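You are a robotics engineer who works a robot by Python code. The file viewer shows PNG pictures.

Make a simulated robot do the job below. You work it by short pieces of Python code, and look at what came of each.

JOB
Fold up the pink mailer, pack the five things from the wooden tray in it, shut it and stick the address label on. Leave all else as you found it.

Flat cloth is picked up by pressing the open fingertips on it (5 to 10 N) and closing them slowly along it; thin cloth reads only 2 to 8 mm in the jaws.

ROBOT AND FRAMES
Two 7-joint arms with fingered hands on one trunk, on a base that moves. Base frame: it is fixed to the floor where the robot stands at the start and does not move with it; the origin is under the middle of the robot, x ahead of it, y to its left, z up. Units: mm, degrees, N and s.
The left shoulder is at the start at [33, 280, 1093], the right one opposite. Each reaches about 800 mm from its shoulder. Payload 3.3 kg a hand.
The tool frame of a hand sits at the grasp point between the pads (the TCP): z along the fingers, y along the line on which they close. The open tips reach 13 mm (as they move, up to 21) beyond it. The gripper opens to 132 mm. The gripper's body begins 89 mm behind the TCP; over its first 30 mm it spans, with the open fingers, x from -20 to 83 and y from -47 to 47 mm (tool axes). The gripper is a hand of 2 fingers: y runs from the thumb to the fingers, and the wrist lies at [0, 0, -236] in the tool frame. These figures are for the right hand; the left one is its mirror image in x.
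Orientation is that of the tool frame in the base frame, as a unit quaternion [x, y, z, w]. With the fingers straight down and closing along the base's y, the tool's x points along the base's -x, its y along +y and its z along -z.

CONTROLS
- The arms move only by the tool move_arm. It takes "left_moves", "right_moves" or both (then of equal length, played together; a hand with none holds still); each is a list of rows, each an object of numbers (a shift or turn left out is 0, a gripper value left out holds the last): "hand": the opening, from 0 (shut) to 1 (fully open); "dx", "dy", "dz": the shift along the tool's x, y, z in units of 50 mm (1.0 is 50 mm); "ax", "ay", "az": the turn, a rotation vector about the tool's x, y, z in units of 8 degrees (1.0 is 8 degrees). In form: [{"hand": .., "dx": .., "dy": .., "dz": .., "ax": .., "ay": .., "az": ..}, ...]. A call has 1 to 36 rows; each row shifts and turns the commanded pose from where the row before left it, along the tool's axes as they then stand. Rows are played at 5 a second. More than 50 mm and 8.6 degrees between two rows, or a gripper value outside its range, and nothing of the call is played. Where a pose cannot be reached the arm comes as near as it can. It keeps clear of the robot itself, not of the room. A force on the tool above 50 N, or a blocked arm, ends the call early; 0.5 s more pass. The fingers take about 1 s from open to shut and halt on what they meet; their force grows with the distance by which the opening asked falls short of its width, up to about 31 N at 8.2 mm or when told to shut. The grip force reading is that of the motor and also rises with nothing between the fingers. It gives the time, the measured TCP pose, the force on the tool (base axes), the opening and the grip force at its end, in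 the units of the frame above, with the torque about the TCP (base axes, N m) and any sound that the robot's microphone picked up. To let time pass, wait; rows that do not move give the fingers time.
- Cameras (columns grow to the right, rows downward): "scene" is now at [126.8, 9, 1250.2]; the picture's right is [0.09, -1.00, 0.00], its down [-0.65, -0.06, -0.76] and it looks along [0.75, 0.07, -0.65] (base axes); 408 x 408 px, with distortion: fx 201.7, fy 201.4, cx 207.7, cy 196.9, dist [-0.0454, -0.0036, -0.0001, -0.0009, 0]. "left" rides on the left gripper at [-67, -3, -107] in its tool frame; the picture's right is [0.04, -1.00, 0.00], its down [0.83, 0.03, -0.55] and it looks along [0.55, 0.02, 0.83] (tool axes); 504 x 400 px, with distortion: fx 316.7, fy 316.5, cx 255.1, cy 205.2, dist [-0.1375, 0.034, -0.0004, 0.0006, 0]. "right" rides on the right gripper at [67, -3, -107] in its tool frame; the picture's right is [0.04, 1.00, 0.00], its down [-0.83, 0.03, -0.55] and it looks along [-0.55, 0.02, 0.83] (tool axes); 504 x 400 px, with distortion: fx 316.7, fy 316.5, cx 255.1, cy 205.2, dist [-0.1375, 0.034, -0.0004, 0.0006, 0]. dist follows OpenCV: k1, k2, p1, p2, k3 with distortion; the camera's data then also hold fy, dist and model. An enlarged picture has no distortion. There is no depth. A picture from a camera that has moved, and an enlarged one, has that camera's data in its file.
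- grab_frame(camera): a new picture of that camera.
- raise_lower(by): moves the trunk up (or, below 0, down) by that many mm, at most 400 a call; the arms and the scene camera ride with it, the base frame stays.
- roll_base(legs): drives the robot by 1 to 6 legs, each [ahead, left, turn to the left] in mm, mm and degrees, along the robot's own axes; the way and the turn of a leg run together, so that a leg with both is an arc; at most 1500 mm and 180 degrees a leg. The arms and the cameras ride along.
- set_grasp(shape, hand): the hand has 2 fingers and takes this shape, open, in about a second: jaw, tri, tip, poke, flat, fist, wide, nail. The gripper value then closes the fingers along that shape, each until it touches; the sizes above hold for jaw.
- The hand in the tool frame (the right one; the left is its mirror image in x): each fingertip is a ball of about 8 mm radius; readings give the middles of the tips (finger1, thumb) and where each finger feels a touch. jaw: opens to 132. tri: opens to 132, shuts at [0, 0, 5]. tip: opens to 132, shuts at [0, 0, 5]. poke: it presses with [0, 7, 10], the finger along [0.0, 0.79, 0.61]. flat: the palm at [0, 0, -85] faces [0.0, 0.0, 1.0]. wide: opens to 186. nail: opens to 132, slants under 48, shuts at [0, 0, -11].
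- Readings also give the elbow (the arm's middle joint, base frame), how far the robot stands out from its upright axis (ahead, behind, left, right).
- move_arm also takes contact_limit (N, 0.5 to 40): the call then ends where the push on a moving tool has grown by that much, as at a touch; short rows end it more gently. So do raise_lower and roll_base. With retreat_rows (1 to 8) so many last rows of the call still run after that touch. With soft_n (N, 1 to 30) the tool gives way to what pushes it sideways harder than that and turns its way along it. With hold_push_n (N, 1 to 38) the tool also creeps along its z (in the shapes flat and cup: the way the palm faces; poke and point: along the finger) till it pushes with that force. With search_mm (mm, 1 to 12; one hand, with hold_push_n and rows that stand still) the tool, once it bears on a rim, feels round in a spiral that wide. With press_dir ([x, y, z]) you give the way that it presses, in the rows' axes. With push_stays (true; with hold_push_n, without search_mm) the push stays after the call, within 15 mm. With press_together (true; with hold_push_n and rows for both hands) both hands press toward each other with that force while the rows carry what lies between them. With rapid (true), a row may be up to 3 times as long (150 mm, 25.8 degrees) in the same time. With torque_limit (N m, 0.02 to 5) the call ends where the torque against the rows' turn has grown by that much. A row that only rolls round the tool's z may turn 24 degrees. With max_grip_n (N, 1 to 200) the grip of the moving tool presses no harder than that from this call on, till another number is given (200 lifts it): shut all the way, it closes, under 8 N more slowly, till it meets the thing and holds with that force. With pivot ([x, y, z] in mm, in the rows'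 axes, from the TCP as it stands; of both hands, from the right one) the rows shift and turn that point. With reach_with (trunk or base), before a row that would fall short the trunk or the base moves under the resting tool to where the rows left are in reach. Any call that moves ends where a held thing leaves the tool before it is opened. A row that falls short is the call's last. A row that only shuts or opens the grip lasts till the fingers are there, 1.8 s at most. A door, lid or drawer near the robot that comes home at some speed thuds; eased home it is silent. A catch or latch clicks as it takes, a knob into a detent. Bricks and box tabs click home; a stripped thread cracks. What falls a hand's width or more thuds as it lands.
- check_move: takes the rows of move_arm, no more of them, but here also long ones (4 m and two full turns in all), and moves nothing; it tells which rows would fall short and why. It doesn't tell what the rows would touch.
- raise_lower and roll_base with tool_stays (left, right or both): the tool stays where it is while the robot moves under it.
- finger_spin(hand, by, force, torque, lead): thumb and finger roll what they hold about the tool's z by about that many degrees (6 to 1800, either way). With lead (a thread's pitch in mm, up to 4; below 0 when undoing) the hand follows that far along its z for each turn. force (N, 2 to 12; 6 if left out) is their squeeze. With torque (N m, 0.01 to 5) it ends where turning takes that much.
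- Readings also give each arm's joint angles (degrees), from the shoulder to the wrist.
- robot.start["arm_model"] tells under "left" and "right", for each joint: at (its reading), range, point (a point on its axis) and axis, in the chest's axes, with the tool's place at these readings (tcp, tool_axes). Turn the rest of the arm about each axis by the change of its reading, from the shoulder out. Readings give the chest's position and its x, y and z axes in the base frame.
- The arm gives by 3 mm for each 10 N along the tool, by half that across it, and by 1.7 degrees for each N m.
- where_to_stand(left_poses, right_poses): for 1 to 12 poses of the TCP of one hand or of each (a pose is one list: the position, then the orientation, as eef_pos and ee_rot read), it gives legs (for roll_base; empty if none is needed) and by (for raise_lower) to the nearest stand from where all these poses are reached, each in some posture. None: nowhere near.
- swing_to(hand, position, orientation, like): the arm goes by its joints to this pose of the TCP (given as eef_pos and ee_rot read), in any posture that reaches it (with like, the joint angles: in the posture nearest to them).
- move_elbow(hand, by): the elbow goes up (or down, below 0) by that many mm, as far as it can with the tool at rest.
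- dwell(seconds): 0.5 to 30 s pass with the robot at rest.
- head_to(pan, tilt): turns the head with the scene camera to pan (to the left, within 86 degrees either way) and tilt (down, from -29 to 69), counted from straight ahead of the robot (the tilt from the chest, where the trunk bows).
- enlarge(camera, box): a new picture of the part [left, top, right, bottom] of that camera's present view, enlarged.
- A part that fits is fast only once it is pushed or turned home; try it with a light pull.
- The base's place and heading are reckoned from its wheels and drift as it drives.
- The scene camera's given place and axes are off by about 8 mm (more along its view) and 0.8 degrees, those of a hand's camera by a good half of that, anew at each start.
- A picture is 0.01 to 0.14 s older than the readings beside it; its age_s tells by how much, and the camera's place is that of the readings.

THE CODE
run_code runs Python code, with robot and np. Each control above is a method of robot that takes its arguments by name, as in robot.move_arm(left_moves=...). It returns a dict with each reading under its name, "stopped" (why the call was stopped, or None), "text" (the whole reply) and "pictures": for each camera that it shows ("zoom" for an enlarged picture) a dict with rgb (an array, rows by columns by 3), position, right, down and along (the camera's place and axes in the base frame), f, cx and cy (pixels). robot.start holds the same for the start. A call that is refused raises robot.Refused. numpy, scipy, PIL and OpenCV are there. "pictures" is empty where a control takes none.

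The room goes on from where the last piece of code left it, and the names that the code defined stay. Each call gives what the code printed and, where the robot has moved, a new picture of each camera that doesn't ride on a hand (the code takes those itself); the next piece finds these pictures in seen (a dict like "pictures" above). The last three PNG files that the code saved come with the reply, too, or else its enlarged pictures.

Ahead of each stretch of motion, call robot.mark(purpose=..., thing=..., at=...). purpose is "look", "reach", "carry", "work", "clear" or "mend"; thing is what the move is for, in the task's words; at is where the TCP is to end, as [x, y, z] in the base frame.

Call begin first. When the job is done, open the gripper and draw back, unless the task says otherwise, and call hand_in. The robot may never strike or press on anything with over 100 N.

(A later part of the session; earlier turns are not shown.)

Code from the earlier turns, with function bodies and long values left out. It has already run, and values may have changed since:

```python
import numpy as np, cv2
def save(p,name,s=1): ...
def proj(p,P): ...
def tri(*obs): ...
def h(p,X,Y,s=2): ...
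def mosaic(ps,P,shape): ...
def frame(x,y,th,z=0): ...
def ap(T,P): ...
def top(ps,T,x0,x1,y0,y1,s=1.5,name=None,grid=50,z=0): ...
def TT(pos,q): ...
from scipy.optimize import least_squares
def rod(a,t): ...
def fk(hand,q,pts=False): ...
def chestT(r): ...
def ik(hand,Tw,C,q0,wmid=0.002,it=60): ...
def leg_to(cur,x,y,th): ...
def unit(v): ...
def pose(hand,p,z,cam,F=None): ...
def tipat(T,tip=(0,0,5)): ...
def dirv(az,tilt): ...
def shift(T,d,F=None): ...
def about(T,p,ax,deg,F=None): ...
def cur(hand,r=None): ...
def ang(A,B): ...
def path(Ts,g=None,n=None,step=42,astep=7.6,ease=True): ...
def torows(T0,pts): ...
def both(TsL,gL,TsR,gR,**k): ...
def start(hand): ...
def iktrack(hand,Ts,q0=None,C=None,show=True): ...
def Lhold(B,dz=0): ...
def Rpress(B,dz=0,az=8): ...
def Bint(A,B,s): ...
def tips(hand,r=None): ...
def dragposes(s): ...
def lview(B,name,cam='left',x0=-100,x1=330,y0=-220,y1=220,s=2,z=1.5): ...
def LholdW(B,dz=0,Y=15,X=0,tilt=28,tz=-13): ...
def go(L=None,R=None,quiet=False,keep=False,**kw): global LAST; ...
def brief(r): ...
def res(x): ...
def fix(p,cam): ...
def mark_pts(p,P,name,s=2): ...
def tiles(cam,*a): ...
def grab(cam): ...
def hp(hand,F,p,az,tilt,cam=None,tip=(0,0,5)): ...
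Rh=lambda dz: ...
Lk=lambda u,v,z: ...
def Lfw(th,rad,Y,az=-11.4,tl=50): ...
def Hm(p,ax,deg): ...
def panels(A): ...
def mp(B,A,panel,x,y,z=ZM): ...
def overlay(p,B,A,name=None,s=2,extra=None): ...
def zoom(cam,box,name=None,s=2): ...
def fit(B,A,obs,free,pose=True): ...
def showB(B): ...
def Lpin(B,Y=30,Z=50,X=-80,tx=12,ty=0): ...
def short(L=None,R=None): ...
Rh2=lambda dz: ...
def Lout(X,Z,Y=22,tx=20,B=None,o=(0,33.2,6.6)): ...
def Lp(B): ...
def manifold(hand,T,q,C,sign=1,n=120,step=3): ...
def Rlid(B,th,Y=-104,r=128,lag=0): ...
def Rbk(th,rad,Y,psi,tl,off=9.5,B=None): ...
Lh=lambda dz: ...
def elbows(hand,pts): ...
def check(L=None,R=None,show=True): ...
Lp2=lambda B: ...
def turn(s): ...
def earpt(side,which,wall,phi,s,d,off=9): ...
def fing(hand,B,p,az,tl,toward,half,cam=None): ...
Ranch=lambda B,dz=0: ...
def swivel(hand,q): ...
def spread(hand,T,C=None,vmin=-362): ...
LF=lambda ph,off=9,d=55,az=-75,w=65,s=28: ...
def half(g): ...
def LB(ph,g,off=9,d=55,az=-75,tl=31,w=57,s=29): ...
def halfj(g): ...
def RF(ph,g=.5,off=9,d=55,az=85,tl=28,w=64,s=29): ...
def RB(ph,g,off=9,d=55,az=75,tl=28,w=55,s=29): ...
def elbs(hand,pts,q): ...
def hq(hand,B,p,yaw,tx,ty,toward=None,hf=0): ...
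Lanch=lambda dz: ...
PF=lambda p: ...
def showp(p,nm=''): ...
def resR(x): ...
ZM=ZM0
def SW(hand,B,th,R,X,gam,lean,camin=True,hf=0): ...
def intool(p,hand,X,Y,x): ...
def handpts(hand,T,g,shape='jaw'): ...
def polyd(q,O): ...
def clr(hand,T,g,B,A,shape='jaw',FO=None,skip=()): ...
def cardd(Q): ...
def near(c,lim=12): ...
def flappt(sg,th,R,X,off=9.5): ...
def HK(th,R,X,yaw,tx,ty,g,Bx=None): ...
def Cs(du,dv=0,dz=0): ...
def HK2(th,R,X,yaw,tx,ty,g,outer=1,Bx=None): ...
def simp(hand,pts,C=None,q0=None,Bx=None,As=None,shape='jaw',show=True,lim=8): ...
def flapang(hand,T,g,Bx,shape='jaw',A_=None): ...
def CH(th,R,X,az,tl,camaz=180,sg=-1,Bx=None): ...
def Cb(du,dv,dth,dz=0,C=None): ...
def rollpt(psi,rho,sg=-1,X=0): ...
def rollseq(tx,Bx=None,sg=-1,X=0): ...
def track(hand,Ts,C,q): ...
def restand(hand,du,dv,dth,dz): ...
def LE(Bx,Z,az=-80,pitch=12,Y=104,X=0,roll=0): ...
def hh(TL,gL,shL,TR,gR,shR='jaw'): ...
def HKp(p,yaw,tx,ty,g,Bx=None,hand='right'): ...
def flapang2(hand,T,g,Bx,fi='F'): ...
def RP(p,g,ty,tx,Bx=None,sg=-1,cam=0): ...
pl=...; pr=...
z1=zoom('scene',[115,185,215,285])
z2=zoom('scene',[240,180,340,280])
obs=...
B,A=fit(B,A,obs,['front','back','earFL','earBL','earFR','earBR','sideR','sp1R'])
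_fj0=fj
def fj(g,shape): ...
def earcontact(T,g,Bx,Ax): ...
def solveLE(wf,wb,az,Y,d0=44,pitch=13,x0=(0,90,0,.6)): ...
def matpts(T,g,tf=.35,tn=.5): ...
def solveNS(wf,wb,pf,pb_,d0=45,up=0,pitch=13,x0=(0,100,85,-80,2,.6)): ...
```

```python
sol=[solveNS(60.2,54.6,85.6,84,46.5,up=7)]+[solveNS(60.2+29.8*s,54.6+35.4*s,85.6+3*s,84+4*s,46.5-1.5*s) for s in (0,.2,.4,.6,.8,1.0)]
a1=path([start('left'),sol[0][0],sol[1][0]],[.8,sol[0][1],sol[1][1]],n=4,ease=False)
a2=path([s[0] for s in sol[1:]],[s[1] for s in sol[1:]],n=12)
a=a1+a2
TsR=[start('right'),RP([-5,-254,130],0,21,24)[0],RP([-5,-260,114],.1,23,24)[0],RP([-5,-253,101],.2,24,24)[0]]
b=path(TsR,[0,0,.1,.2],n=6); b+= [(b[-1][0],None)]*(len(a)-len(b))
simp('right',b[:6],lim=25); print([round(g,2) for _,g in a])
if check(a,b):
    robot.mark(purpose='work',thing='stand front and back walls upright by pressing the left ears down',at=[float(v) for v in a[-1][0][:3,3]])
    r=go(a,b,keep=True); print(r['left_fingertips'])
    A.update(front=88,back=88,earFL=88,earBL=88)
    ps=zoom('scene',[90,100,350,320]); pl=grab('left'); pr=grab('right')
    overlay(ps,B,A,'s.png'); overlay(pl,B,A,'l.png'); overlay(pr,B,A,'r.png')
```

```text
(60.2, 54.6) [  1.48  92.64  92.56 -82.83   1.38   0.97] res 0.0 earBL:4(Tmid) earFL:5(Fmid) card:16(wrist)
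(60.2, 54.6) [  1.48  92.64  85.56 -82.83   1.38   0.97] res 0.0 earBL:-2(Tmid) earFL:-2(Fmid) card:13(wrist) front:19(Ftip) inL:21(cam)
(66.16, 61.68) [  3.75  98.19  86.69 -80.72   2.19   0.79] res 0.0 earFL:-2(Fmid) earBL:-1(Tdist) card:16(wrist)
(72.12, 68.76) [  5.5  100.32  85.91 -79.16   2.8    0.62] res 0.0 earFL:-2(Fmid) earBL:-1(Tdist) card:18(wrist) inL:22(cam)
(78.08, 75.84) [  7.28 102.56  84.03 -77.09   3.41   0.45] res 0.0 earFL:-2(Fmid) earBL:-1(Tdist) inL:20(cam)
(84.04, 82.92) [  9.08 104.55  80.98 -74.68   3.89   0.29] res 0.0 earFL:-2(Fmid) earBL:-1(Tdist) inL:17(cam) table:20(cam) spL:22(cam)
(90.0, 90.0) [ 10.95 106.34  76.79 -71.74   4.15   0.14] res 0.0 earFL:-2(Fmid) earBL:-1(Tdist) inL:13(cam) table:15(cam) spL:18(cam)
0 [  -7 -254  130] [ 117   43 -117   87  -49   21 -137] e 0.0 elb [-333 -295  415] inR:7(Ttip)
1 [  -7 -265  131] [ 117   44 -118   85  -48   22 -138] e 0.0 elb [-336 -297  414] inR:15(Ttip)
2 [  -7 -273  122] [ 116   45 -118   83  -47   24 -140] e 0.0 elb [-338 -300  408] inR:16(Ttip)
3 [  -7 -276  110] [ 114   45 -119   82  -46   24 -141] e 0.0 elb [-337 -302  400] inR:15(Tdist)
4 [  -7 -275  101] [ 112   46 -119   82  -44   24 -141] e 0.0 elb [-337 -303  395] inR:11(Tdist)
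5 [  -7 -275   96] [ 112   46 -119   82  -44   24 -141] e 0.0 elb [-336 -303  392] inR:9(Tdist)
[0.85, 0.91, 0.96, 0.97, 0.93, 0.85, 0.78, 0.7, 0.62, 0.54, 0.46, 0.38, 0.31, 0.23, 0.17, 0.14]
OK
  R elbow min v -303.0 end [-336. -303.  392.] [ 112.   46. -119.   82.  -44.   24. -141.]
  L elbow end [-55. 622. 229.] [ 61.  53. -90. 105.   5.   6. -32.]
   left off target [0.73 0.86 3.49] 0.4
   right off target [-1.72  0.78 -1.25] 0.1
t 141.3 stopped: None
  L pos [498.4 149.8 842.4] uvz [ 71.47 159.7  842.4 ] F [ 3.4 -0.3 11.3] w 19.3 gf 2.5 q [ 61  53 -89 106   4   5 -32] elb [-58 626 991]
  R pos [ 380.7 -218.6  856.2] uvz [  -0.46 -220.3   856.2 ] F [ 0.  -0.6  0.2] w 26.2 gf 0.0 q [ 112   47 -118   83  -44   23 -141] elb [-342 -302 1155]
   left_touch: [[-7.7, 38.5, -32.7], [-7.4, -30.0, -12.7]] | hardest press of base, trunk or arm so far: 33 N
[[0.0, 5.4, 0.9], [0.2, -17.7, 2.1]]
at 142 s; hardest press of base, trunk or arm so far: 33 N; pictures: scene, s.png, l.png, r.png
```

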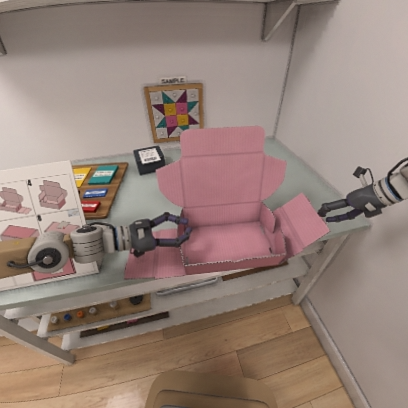

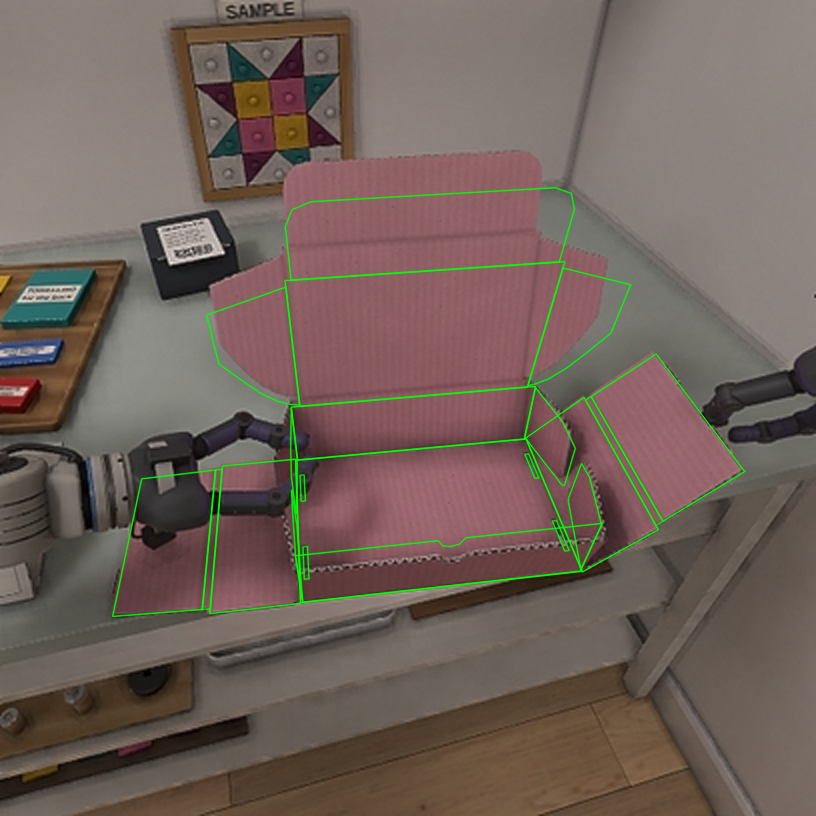

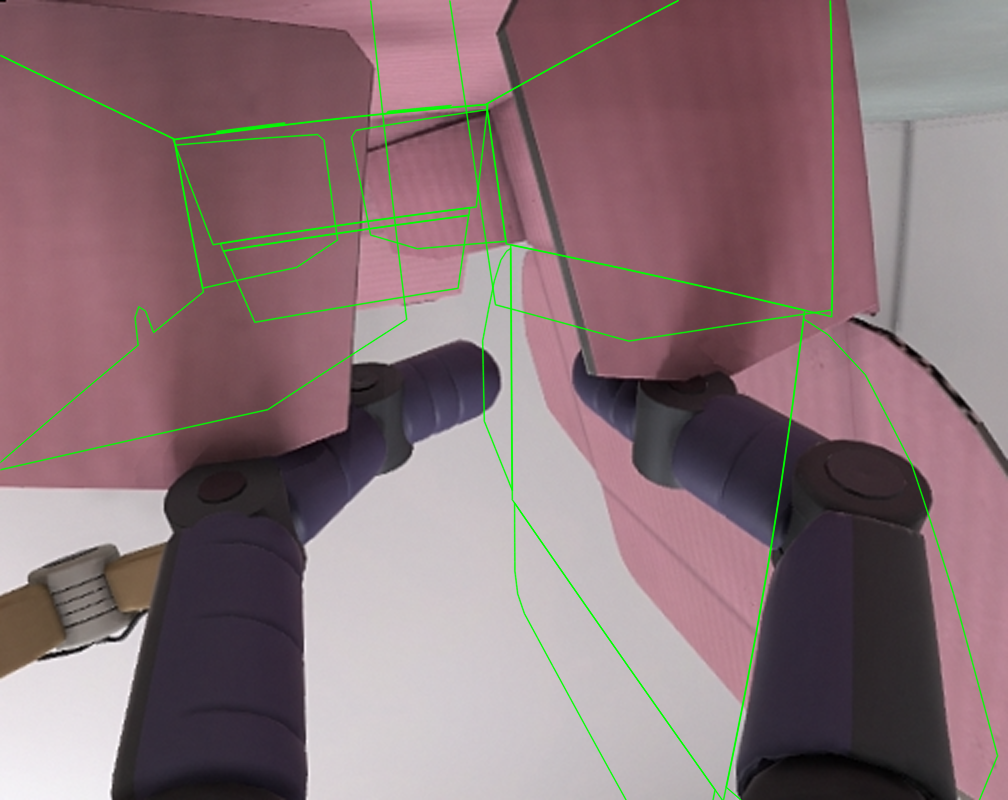

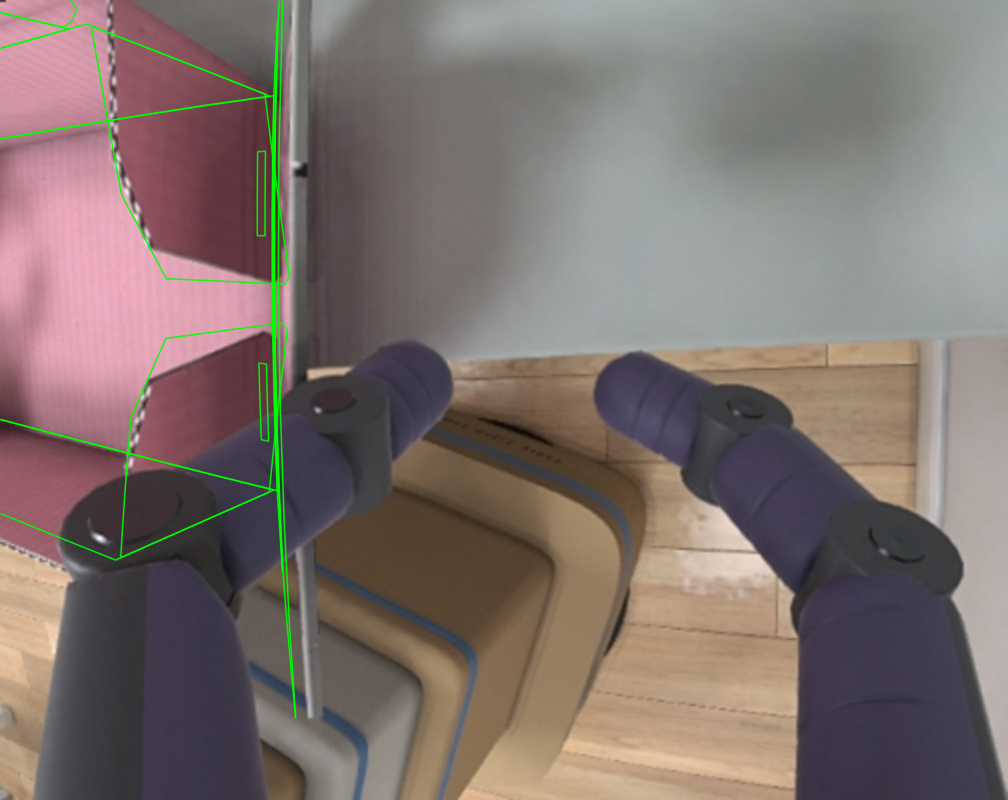

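```python
z1=zoom('scene',[140,195,240,295]); z2=zoom('scene',[235,180,335,280])
overlay(z1,B,A,'z1.png'); overlay(z2,B,A,'z2.png')
print(ap(np.linalg.inv(B)@cur('left'),[[-7.7,38.5,-32.7],[-7.4,-30,-12.7]]))
```

```text
[[-36.84 132.46  78.88]
 [ 34.49 134.49  79.09]]
at 142 s; hardest press of base, trunk or arm so far: 33 N; pictures: z1.png, z2.png
```

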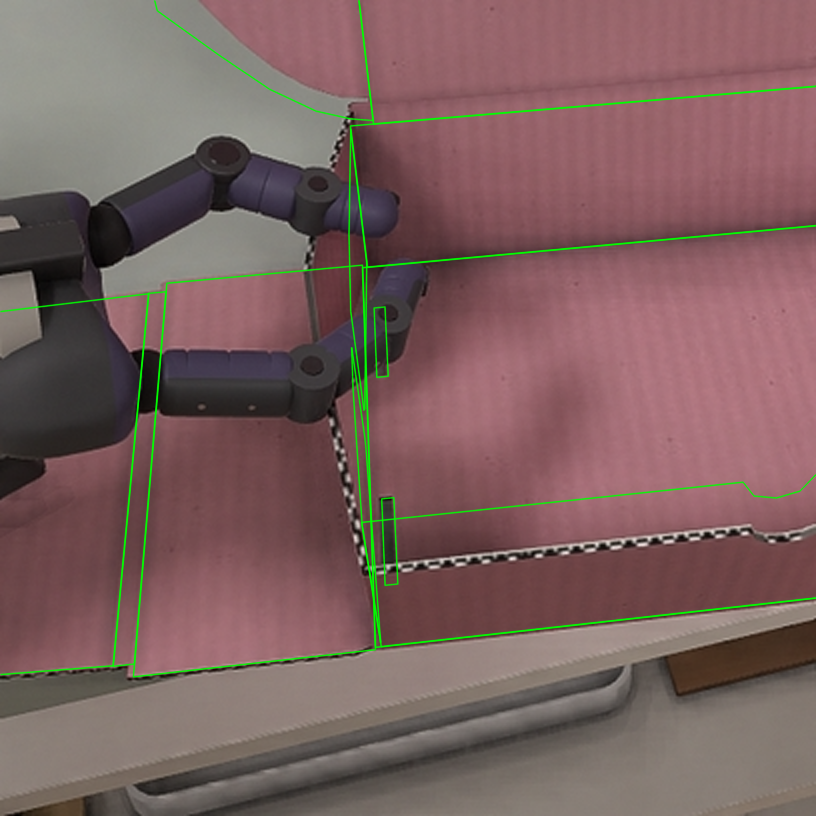

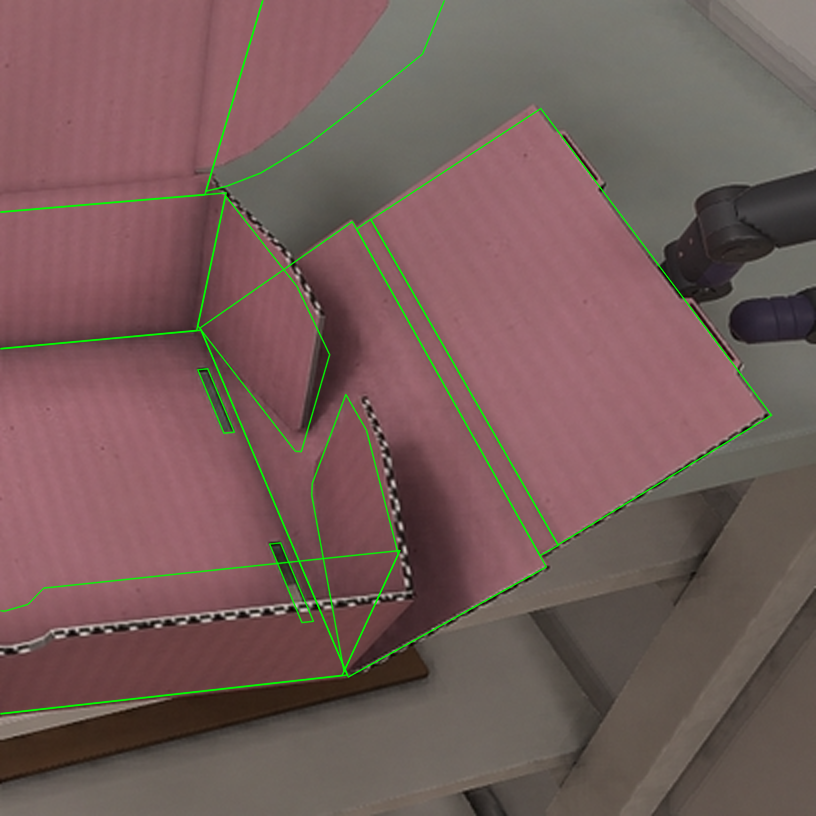

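```python
obs=[(z1,129,678,'sideL',-81,201.8),(z1,165,282,'sideL',81,201.8),(z1,387,497,'base',-25.9,119.2),(z1,391,584,'base',-58.8,119.2),(z1,366,571,'front',-156.4,123.3),(z1,350,104,'back',155.4,123.3),(z1,308,268,'earBL',138.7,197.8),
(z2,203,369,'base',58.8,-119.2),(z2,229,432,'base',25.9,-119.2),(z2,274,542,'base',-25.9,-119.2),(z2,536,104,'inR',73.8,-283.2),(z2,769,413,'inR',-73.8,-283.2),(z2,546,566,'sideR',-81,-201.8),
(z2,410,596,'front',-156.4,-123.3),(z2,213,174,'back',155.4,-123.3),(z2,365,398,'earFR',-139.2,-197.8),(z2,322,314,'earBR',138.7,-197.8),
(pl,350,427,'earFL',-139.2,197.8),(pl,373,69,'earFL',-86.2,197.8),(pl,592,374,'earBL',138.7,197.8),(pl,500,33,'earBL',85.7,197.8),(pl,875,313,'back',155.4,123.3),
(ps,283,235,'lid',311.5,114.8),(ps,541,226,'lid',311.5,-114.8)]
B,A=fit(B,A,obs[:-2],['front','back','earFL','earBL','earFR','earBR','sideR'])
_,A=fit(B,A,[(ps,210,286,'wingL',281.4,181.6),(ps,607,258,'wingR',281.4,-181.6)],['lid'])
print(earcontact(cur('left'),.14,B,A)); overlay(pl,B,A,'l.png'); overlay(ps,B,A,'s.png');
```

```text
res mm [1.12 0.25 0.26 0.43 1.2  0.64 1.08 0.66 0.52 0.28 0.68 0.51 0.84 1.87 0.48 0.43 0.49 1.86 1.82 1.29 1.92 2.31]
box at u,v [46.53 50.43] angle -8.0
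{'front': np.float64(76.6), 'back': np.float64(78.9), 'earFL': np.float64(83.7), 'earBL': np.float64(78.8), 'earFR': np.float64(79.0), 'earBR': np.float64(77.8), 'sideR': np.float64(46.6)}
res mm [0.01 0.01]
box at u,v [55.03 49.05] angle -7.7
{'lid': np.float64(5.8)}
{'F': (np.float64(60.14650042272352), np.float64(-1.65448046119484), np.float64(-38.63509730721637)), 'B': (np.float64(60.27084850764636), np.float64(0.9169212516106846), np.float64(-20.34519132516771))}
at 142 s; hardest press of base, trunk or arm so far: 33 N; pictures: l.png, s.png
```

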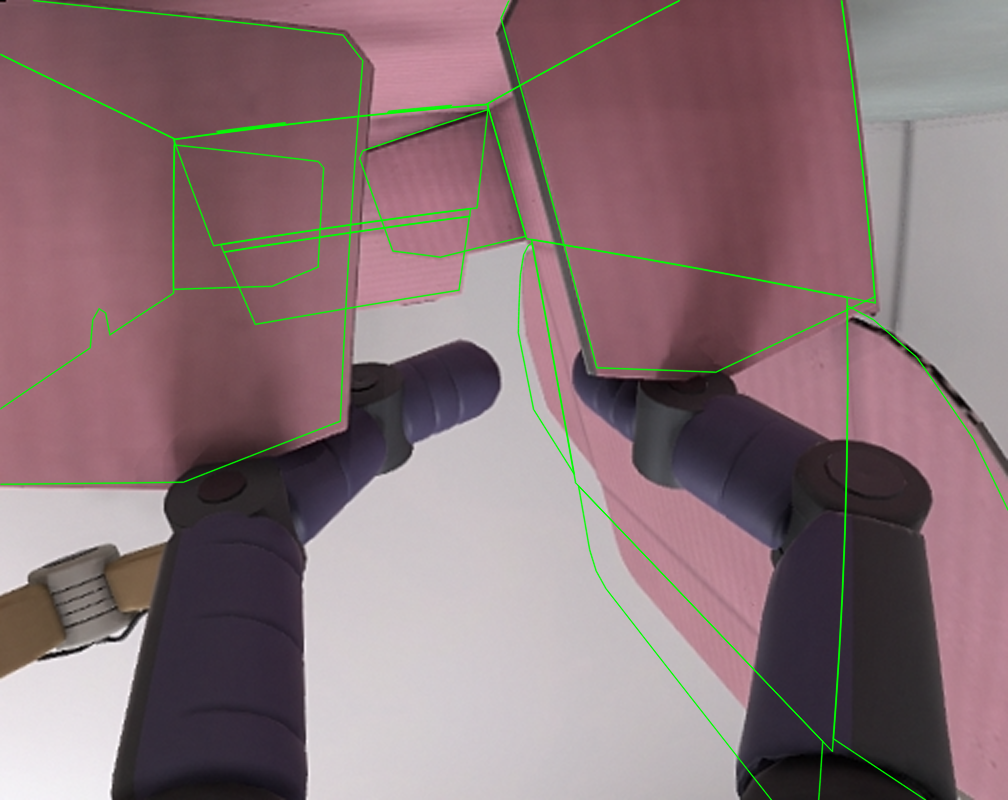

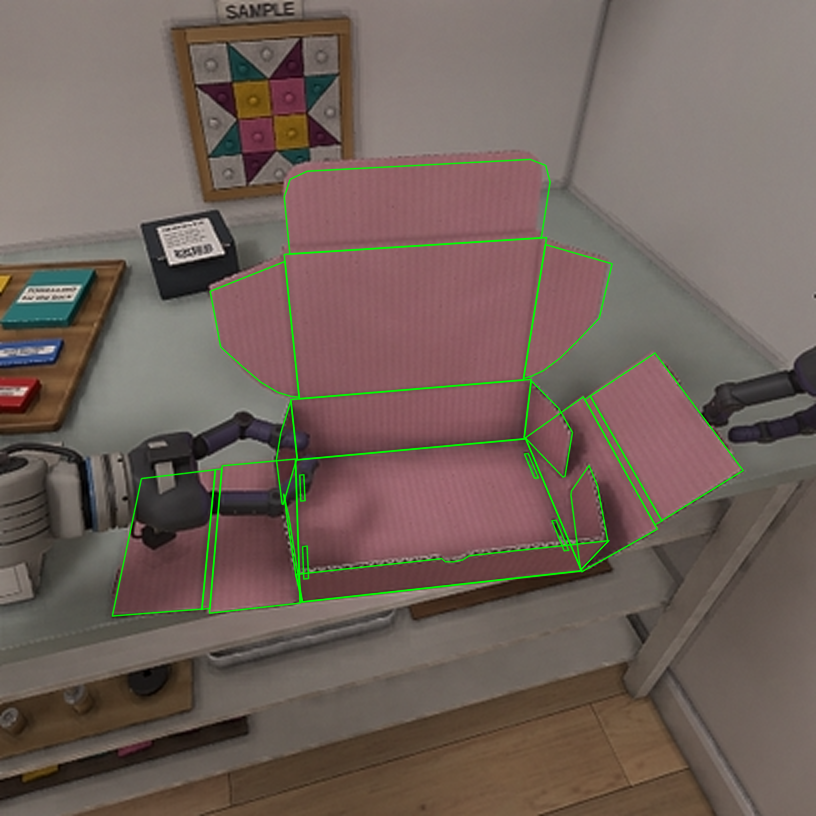

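```python
A['lid']=6
def NS(s,d,up,dphi=0): return solveNS(60.2+29.8*s,54.6+35.4*s,85.6+4*s,84+6*s,d,up=up)
back=[NS(.6,50,-1),NS(.25,47,0),NS(0,45.3,1)]
fw=[NS(0,45.3,-2)]+[NS(s,45.3-4*s,-2-7*s) for s in (.2,.4,.6,.8,1.0)]
a1=path([start('left')]+[s[0] for s in back],[.14]+[s[1] for s in back],n=6)
a2=path([back[-1][0]]+[s[0] for s in fw],[back[-1][1]]+[s[1] for s in fw],n=13)
a=a1+a2; print([round(g,2) for _,g in a])
if check(a):
    robot.mark(purpose='mend',thing='re-seat the fingers on the left ears and stand the walls fully upright',at=[float(v) for v in a[-1][0][:3,3]])
    r=go(a,None,keep=True); print(r['left_fingertips'])
    A.update(front=88,back=88,earFL=88,earBL=88)
    ps=zoom('scene',[130,150,340,310]); pl=grab('left'); pr=grab('right')
    overlay(ps,B,A,'s.png'); overlay(pl,B,A,'l.png'); overlay(pr,B,A,'r.png')
```

```text
(78.08, 75.84) [  8.45 103.31  84.03 -76.11   3.85   0.38] res 0.0 earFL:-3(Fmid) earBL:-2(Tdist) inL:20(cam)
(67.65, 63.45) [  4.38  98.69  86.96 -80.31   2.4    0.74] res 0.0 earFL:-2(Fmid) earBL:-1(Tdist) card:16(wrist)
(60.2, 54.6) [  1.11  91.9   85.85 -83.03   1.3    0.99] res 0.0 earBL:-1(Tmid) earFL:-1(Fmid) card:12(wrist) front:18(Ftip) inL:22(cam)
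(60.2, 54.6) [  1.11  91.9   82.85 -83.03   1.3    0.99] res 0.0 earBL:-3(Tmid) earFL:-3(Fmid) card:11(wrist) front:16(Ftip) inL:19(cam) spL:20(cam) table:21(cam) sideL:22(cam)
(66.16, 61.68) [  3.22  96.99  82.48 -81.13   2.07   0.82] res 0.0 earFL:-4(Fmid) earBL:-4(Tdist) card:13(wrist) inL:18(cam) spL:21(cam) table:21(cam)
(72.12, 68.76) [  4.83  99.13  80.4  -79.69   2.65   0.66] res 0.0 earFL:-6(Fmid) earBL:-5(Tdist) card:14(wrist) inL:16(cam) table:19(cam) spL:20(cam)
(78.08, 75.84) [  6.41 100.94  77.24 -78.     3.18   0.5 ] res 0.0 earFL:-6(Fmid) earBL:-6(Tdist) inL:13(cam) table:16(cam) card:16(wrist) spL:17(cam) sideL:21(cam)
(84.04, 82.92) [  8.   102.74  73.08 -75.9    3.63   0.34] res 0.0 earBL:-7(Tdist) earFL:-7(Fmid) inL:9(cam) table:12(cam) spL:14(cam) sideL:18(cam) card:20(wrist)
(90.0, 90.0) [  9.59 104.01  67.84 -73.78   3.8    0.2 ] res 0.0 earBL:-8(Tdist) earFL:-7(Fmid) inL:4(cam) table:6(cam) spL:10(cam) sideL:15(cam)
[0.24, 0.42, 0.6, 0.78, 0.92, 0.99, 0.97, 0.9, 0.83, 0.77, 0.7, 0.63, 0.56, 0.49, 0.42, 0.35, 0.28, 0.23, 0.2]
OK
  L elbow end [-55. 617. 225.] [ 60.  52. -90. 102.   4.   9. -32.]
   left off target [2.03 2.74 7.34] 1.0
t 146.0 stopped: None
  L pos [498.4 150.  837.3] uvz [ 71.45 159.9  837.3 ] F [ 6.5  2.6 19.9] w 21.7 gf 8.4 q [ 61  52 -88 103   2   8 -31] elb [-53 623 991]
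  R pos [ 381.3 -217.6  856.9] uvz [   0.02 -219.23  856.9 ] F [-0.5  0.6  0.3] w 26.2 gf 0.0 q [ 112   46 -118   83  -44   23 -141] elb [-341 -304 1155]
   left_touch: [[-6.7, 42.1, -39.3], [-5.9, -26.2, -14.8]] | hardest press of base, trunk or arm so far: 33 N
[[0.4, 0.6, -4.4], [0.6, -11.0, -1.1]]
at 147 s; hardest press of base, trunk or arm so far: 33 N; pictures: scene, s.png, l.png, r.png
```

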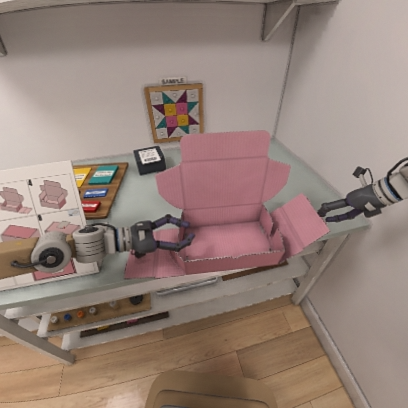

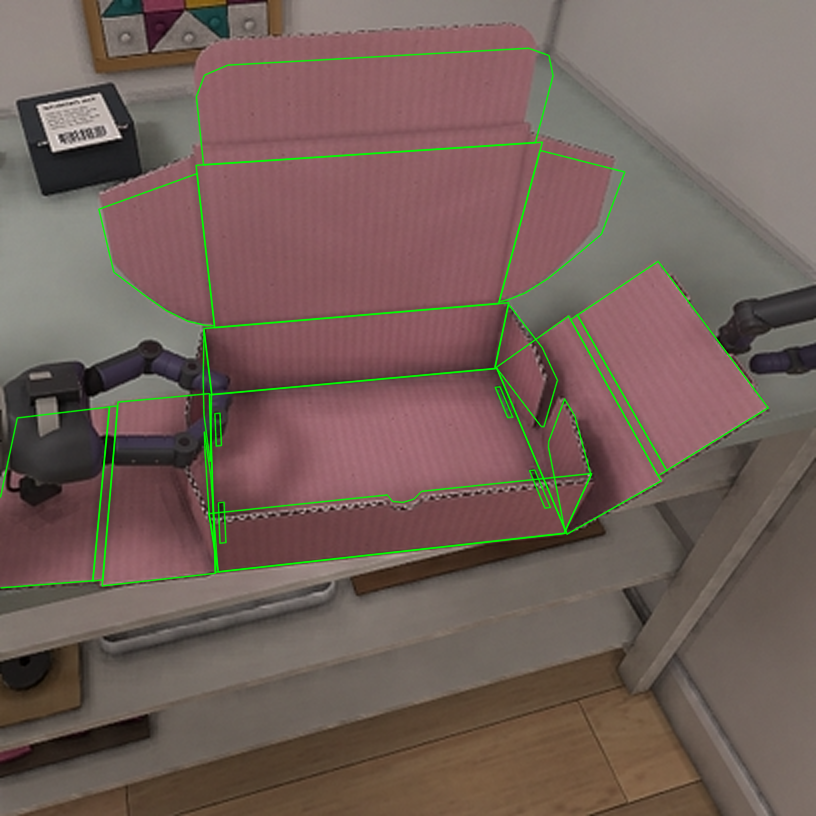

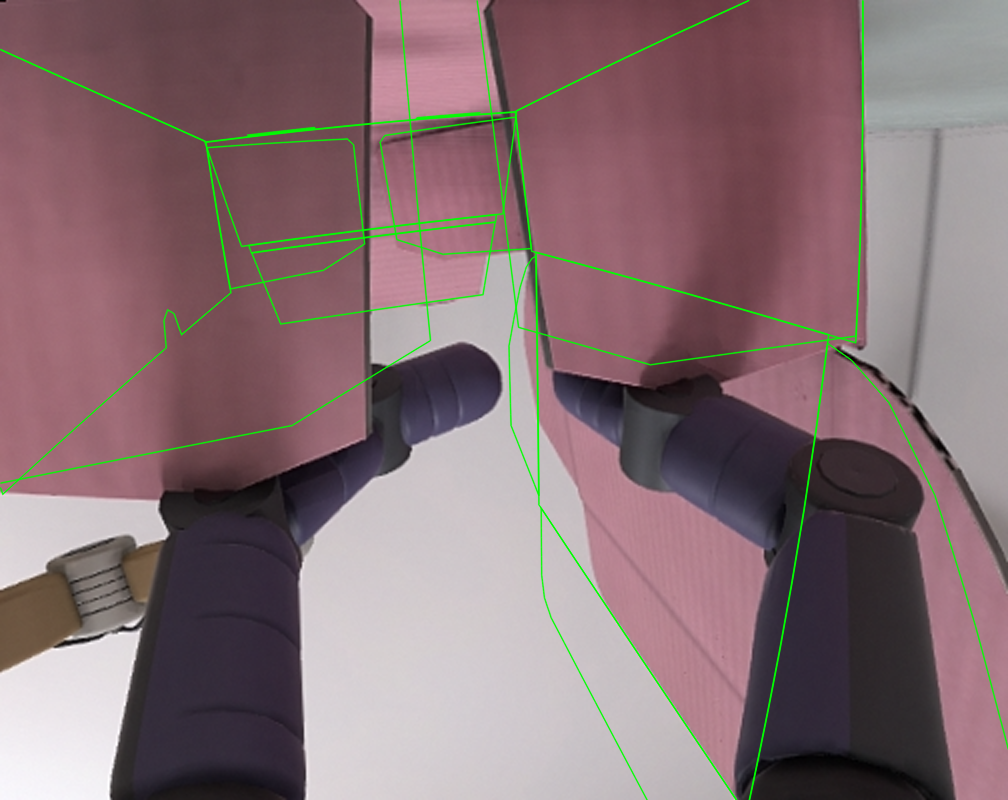

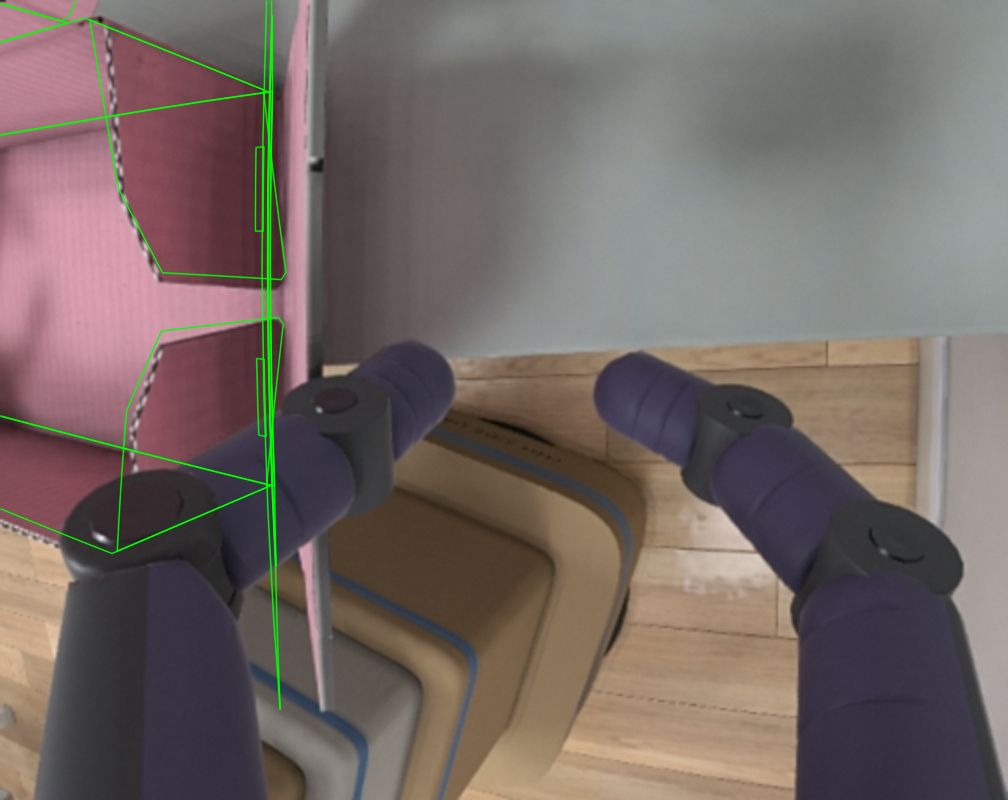

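```python
z1=zoom('scene',[140,195,240,295]); z2=zoom('scene',[235,180,335,280])
overlay(z1,B,A,'z1.png'); overlay(z2,B,A,'z2.png')
print(ap(np.linalg.inv(B)@cur('left'),[[-6.7,42.1,-39.3],[-5.9,-26.2,-14.8]]))
```

```text
[[-41.82 138.87  76.82]
 [ 30.57 134.11  75.3 ]]
at 147 s; hardest press of base, trunk or arm so far: 33 N; pictures: z1.png, z2.png
```

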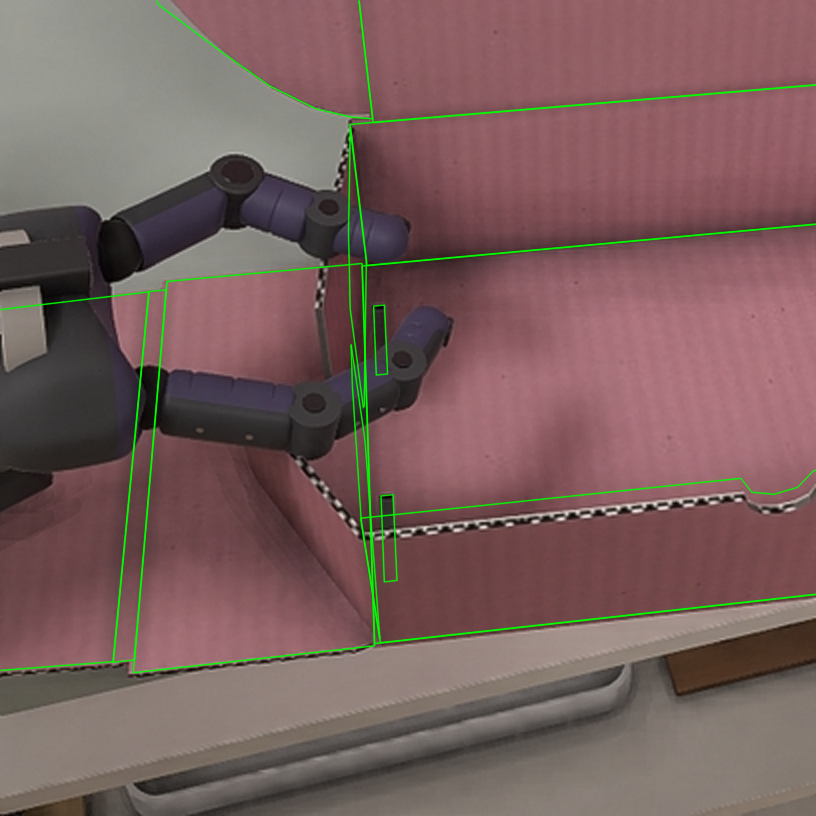

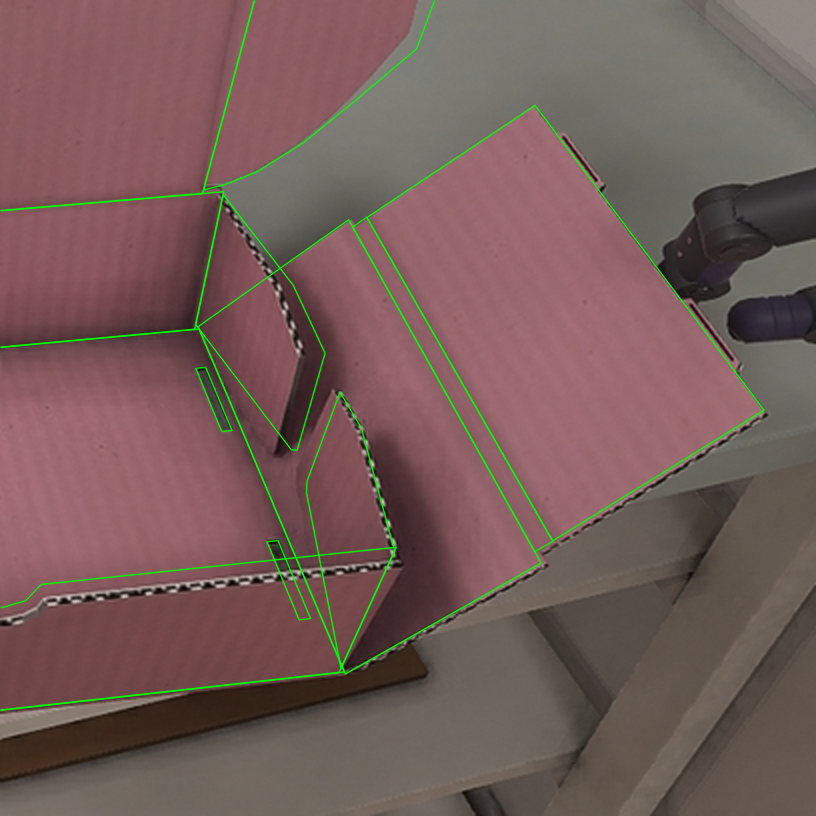

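```python
A.update(front=84.5,back=87,earFL=68,earBL=78,earFR=86,earBR=84,lid=4)
def rp2(psi,rho,sg=-1,X=-5):
    p=np.radians(psi); y0=-125.2 if psi<=90 else -118.5
    return np.array([X,-sg*(y0+rho*np.sin(p)-9.5*np.cos(p)),78.1+rho*np.cos(p)+9.5*np.sin(p)])
def edgept(th,sg=-1,X=-5):
    t=np.radians(th); return np.array([X,sg*(125.2+158*np.cos(t)+10.5),1.5+158*np.sin(t)-15])
def RPo(p,yo,ty,tx=24,Bx=None,sg=-1,cam=0):
    gap=(yo-abs(p[1]))/np.cos(np.radians(ty)); return RP(p,(gap/2-8.5)/65.5,ty,tx,Bx,sg,cam)
s1=[RP(edgept(48),.2,24,24),RP(edgept(62),.2,24,24),RP(edgept(76),.2,23,24),RP(edgept(90),.22,22,24),RP(rp2(30,66),.32,22,24),RP(rp2(60,65),.46,23,24),RPo(rp2(88,64),141,22),RPo(rp2(104,57),136,15)]
b1=path([start('right')]+[s[0] for s in s1],[.2]+[s[1] for s in s1],step=19)
def As(i,T,g): return {**A,'sideR':90,'earFR':90,'earBR':90}
simp('right',b1,As=As,lim=22); print([round(g,2) for _,g in b1])
if check(None,b1):
    robot.mark(purpose='work',thing='raise the right side wall and roll its inner wall over the ears',at=[float(v) for v in b1[-1][0][:3,3]])
    r=go(None,b1,keep=True); print(r['right_fingertips'],ap(np.linalg.inv(B),tips('right')))
    A.update(sideR=90,sp1R=90,sp2R=14,earFR=90,earBR=90)
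    ps=zoom('scene',[190,160,320,290]); pl=grab('left'); pr=grab('right')
    overlay(ps,B,A,'s.png'); save(pl,'l.png',2); overlay(pr,B,A,'r.png')
```

```text
0 [  -7 -265   99] [ 111   45 -118   83  -44   23 -140] e 0.0 elb [-334 -302  393] 
1 [  -7 -249  108] [ 112   44 -117   85  -45   22 -137] e 0.0 elb [-332 -299  398] 
2 [  -7 -234  120] [ 114   43 -115   87  -46   21 -135] e 0.0 elb [-329 -296  404] 
3 [  -7 -218  128] [ 115   42 -114   89  -47   19 -132] e 0.0 elb [-325 -292  410] 
4 [  -7 -200  135] [ 115   40 -113   91  -48   17 -129] e 0.0 elb [-319 -286  415] 
5 [  -7 -182  138] [ 116   39 -112   93  -48   16 -126] e 0.0 elb [-312 -280  418] 
6 [  -7 -164  140] [ 116   36 -112   94  -49   14 -123] e 0.0 elb [-304 -273  421] inR:6(Ttip)
7 [  -7 -145  138] [ 115   34 -111   95  -49   12 -120] e 0.0 elb [-295 -266  422] inR:-5(Tdist)
8 [  -7 -128  132] [ 114   32 -110   96  -48   10 -118] e 0.0 elb [-287 -259  420] inR:12(Tmid)
9 [  -7 -116  118] [ 112   31 -110   96  -47    8 -117] e 0.0 elb [-280 -256  411] inR:12(Ftip) spR:17(Ftip) sideR:22(Ftip)
10 [  -7 -109  100] [ 110   30 -111   96  -45    6 -117] e 0.0 elb [-274 -254  401] spR:9(Ftip) sideR:9(Ftip) inR:9(Ftip) earFR:16(Ftip) earBR:20(Ftip)
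11 [  -7 -104   82] [ 108   29 -112   96  -44    3 -117] e 0.0 elb [-267 -250  392] inR:1(palm) sideR:7(Ftip) earFR:10(Ftip) spR:12(Fdist) earBR:13(Ftip)
12 [  -7 -101   72] [ 108   26 -113   96  -46    0 -116] e 0.0 elb [-256 -238  394] inR:-12(palm) sideR:3(Ftip) earFR:6(Ftip) earBR:10(Ftip) spR:11(Fdist)
13 [  -7 -100   68] [ 108   23 -113   96  -48   -2 -115] e 0.0 elb [-249 -228  397] inR:-17(palm) sideR:1(Ftip) earFR:4(Ftip) spR:8(Fmid) earBR:9(Ftip)
[0.2, 0.2, 0.2, 0.2, 0.2, 0.21, 0.22, 0.26, 0.33, 0.41, 0.48, 0.51, 0.49, 0.46]
OK
  R elbow min v -302.0 end [-249. -228.  397.] [ 108.   23. -113.   96.  -48.   -2. -115.]
   right off target [-1.44  2.26  1.4 ] 0.6
t 150.2 stopped: None
  L pos [493.3 148.2 837. ] uvz [ 66.6  157.49 837.  ] F [-6.1  4.1 17.8] w 32.4 gf 1.1 q [ 60  52 -89 104   3   8 -33] elb [-59 623 989]
  R pos [426.4 -47.8 830.3] uvz [ 24.09 -45.2  830.3 ] F [ 0.4 -1.1  3.1] w 71.3 gf 10.7 q [ 108   24 -113   98  -47   -3 -114] elb [-252 -227 1159]
   left_touch: [[-8.3, 48.7, -51.5], [-5.5, -32.6, -13.1]] | right_touch: [[-0.7, 38.5, 6.6], [-3.0, -39.7, 11.2]] | hardest press of base, trunk or arm so far: 33 N
[[0.0, 44.3, 4.8], [0.1, -43.0, 4.6]] [[  -6.72 -139.42   53.49]
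 [  -7.3   -55.21   76.51]]
at 150 s; hardest press of base, trunk or arm so far: 33 N; pictures: scene, s.png, l.png, r.png
```

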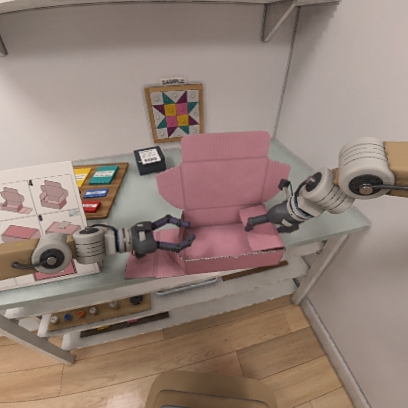

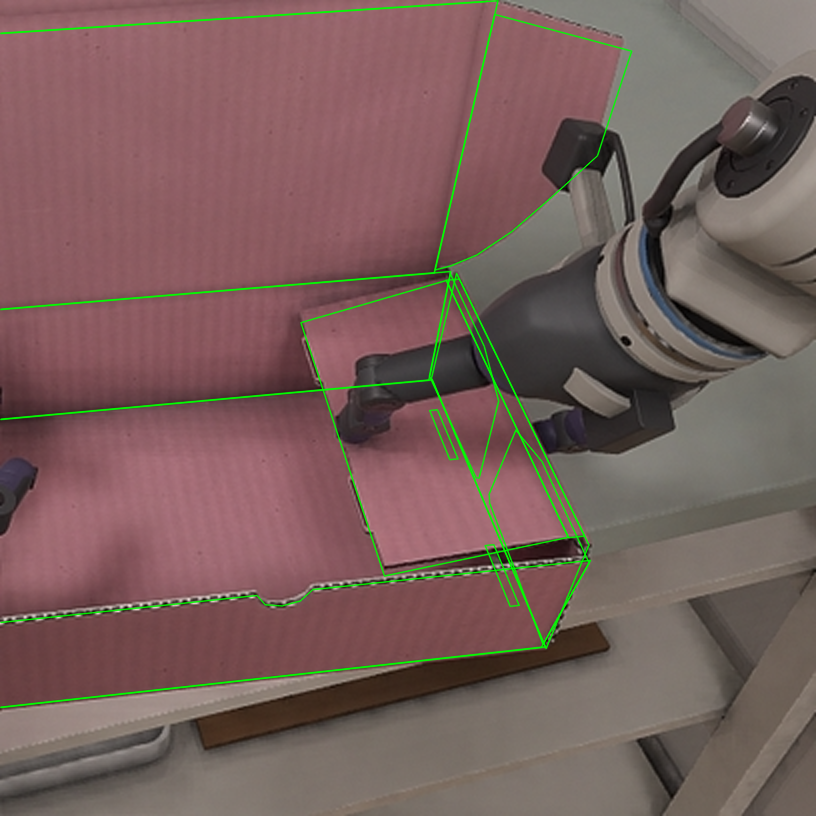

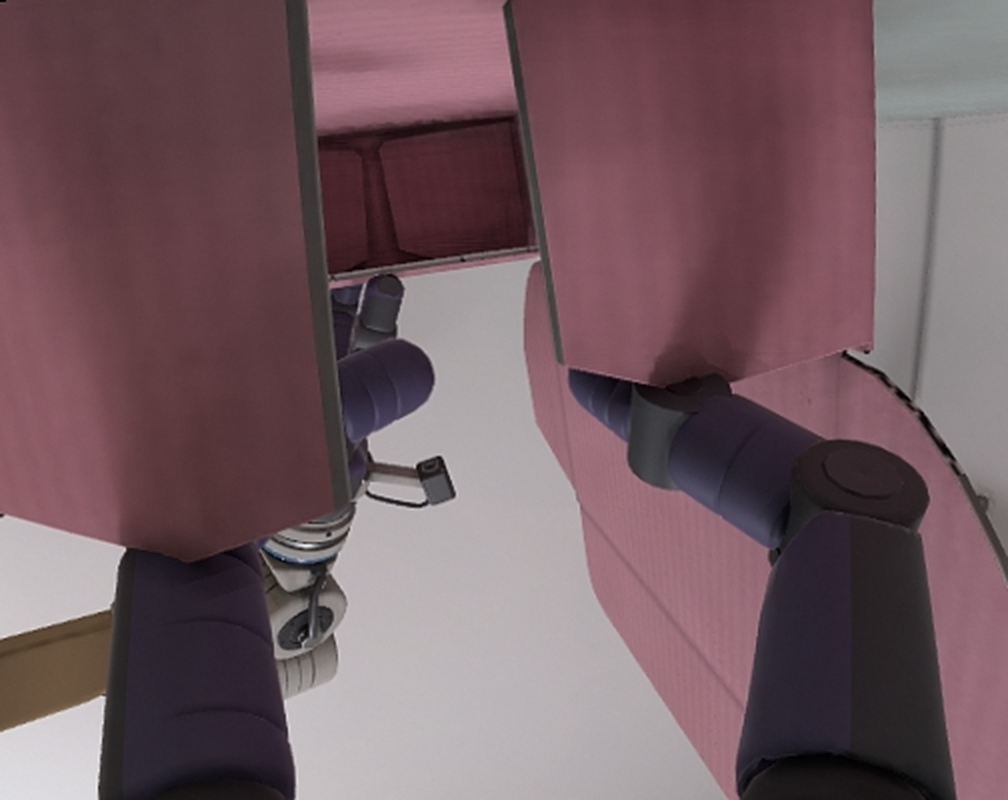

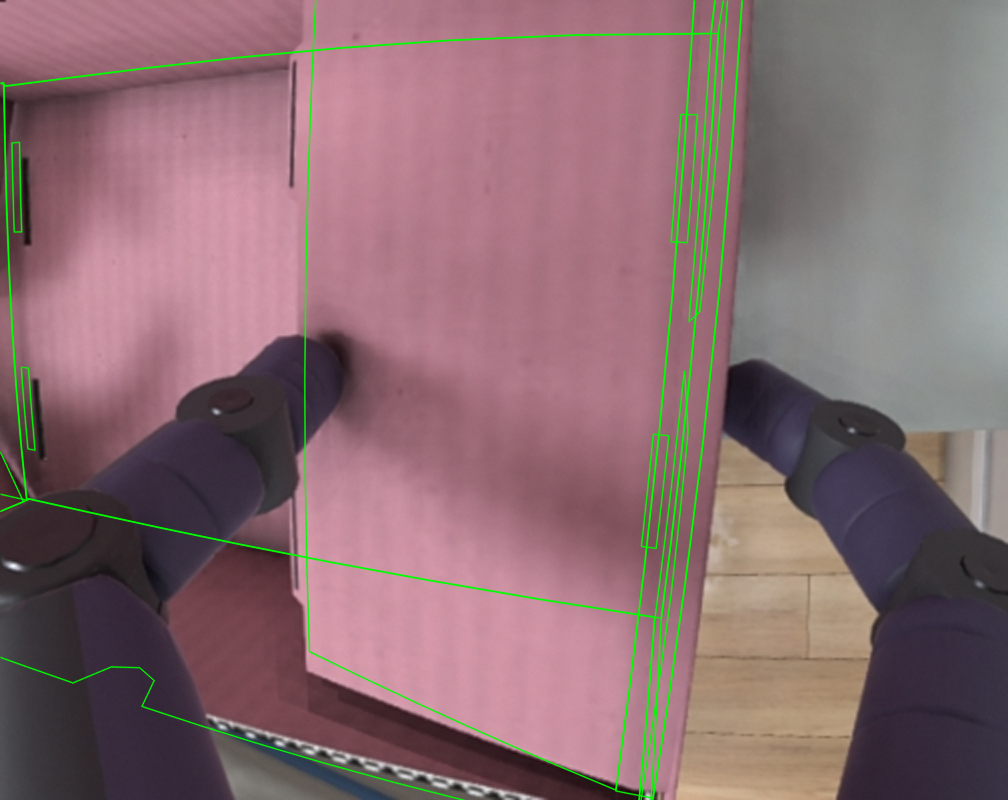

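```python
s2=[RPo(rp2(122,54),133,8),RPo(rp2(142,50),132,2),RPo(rp2(162,46),132,-1)]
Tend=hq('right',B,[-5,-122,33],0,24,0)
b2=path([start('right')]+[s[0] for s in s2]+[Tend],[.46]+[s[1] for s in s2]+[0],n=11)
print([round(g,2) for _,g in b2]); showp(b2)
if check(None,b2):
    robot.mark(purpose='work',thing='press the right inner wall down and out against the ears',at=[float(v) for v in Tend[:3,3]])
    r=go(None,b2+[(Tend,None)]*2,keep=True); print(r['right_fingertips'],ap(np.linalg.inv(B),tips('right')))
    A.update(sp1R=90,sp2R=90)
    ps=zoom('scene',[190,160,320,290]); pl=grab('left'); pr=grab('right')
    overlay(ps,B,A,'s.png'); save(pl,'l.png',2); save(pr,'r.png',2)
```

```text
[0.45, 0.42, 0.39, 0.36, 0.32, 0.28, 0.23, 0.16, 0.09, 0.03, 0.0]
 [  -7. -100.   66.] z [ 0.4   0.22 -0.89] y [ 0.   -0.97 -0.24] 0.45
 [  -7. -100.   63.] z [ 0.4   0.19 -0.9 ] y [ 0.   -0.98 -0.2 ] 0.42
 [  -7. -101.   60.] z [ 0.4   0.15 -0.9 ] y [ 0.   -0.99 -0.16] 0.39
 [  -7. -101.   56.] z [ 0.4   0.12 -0.91] y [ 0.   -0.99 -0.13] 0.36
 [  -7. -103.   53.] z [ 0.4   0.08 -0.91] y [ 0.   -1.   -0.09] 0.32
 [  -7. -105.   50.] z [ 0.41  0.05 -0.91] y [ 0.   -1.   -0.05] 0.28
 [  -7. -108.   46.] z [ 0.41  0.02 -0.91] y [ 0.   -1.   -0.02] 0.23
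 [  -7. -113.   42.] z [ 0.41 -0.01 -0.91] y [ 0.   -1.    0.01] 0.16
 [  -7. -117.   40.] z [ 0.41 -0.01 -0.91] y [-0.   -1.    0.01] 0.09
 [  -7. -120.   38.] z [ 0.41 -0.   -0.91] y [-0. -1.  0.] 0.03
 [  -7. -122.   38.] z [ 0.41 -0.   -0.91] y [ 0. -1. -0.] 0.0
OK
  R elbow min v -220.0 end [-227. -184.  399.] [ 108.   13. -119.   92.  -54.   -9. -113.]
   right off target [0.6  4.25 8.13] 0.6
t 153.1 stopped: None
  L pos [496.  150.4 829.8] uvz [ 69.01 160.   829.8 ] F [ 0.1 -0.6  5.5] w 35.3 gf 0.7 q [ 59  52 -89 103   3   8 -33] elb [-57 623 986]
  R pos [422.6 -67.4 806.7] uvz [ 22.71 -65.12 806.7 ] F [ 1.5  4.2 16.3] w 29.2 gf 30.8 q [ 109   14 -118   95  -56  -10 -111] elb [-225 -187 1165]
   left_mean force: [-0.28, -0.74, 5.27] | left_touch: [[-7.2, 47.1, -67.9], [-6.7, -36.8, -11.4]] | right_mean force: [1.44, 5.37, 16.42] | right_touch: [[-0.7, 5.4, -0.6], [-1.0, -15.3, 3.1]] | hardest press of base, trunk or arm so far: 33 N
[[-0.2, 9.2, 0.6], [-0.3, -19.9, 1.5]] [[  -7.49 -126.94   45.04]
 [  -7.19  -97.83   44.28]]
at 153 s; hardest press of base, trunk or arm so far: 33 N; pictures: scene, s.png, l.png, r.png
```

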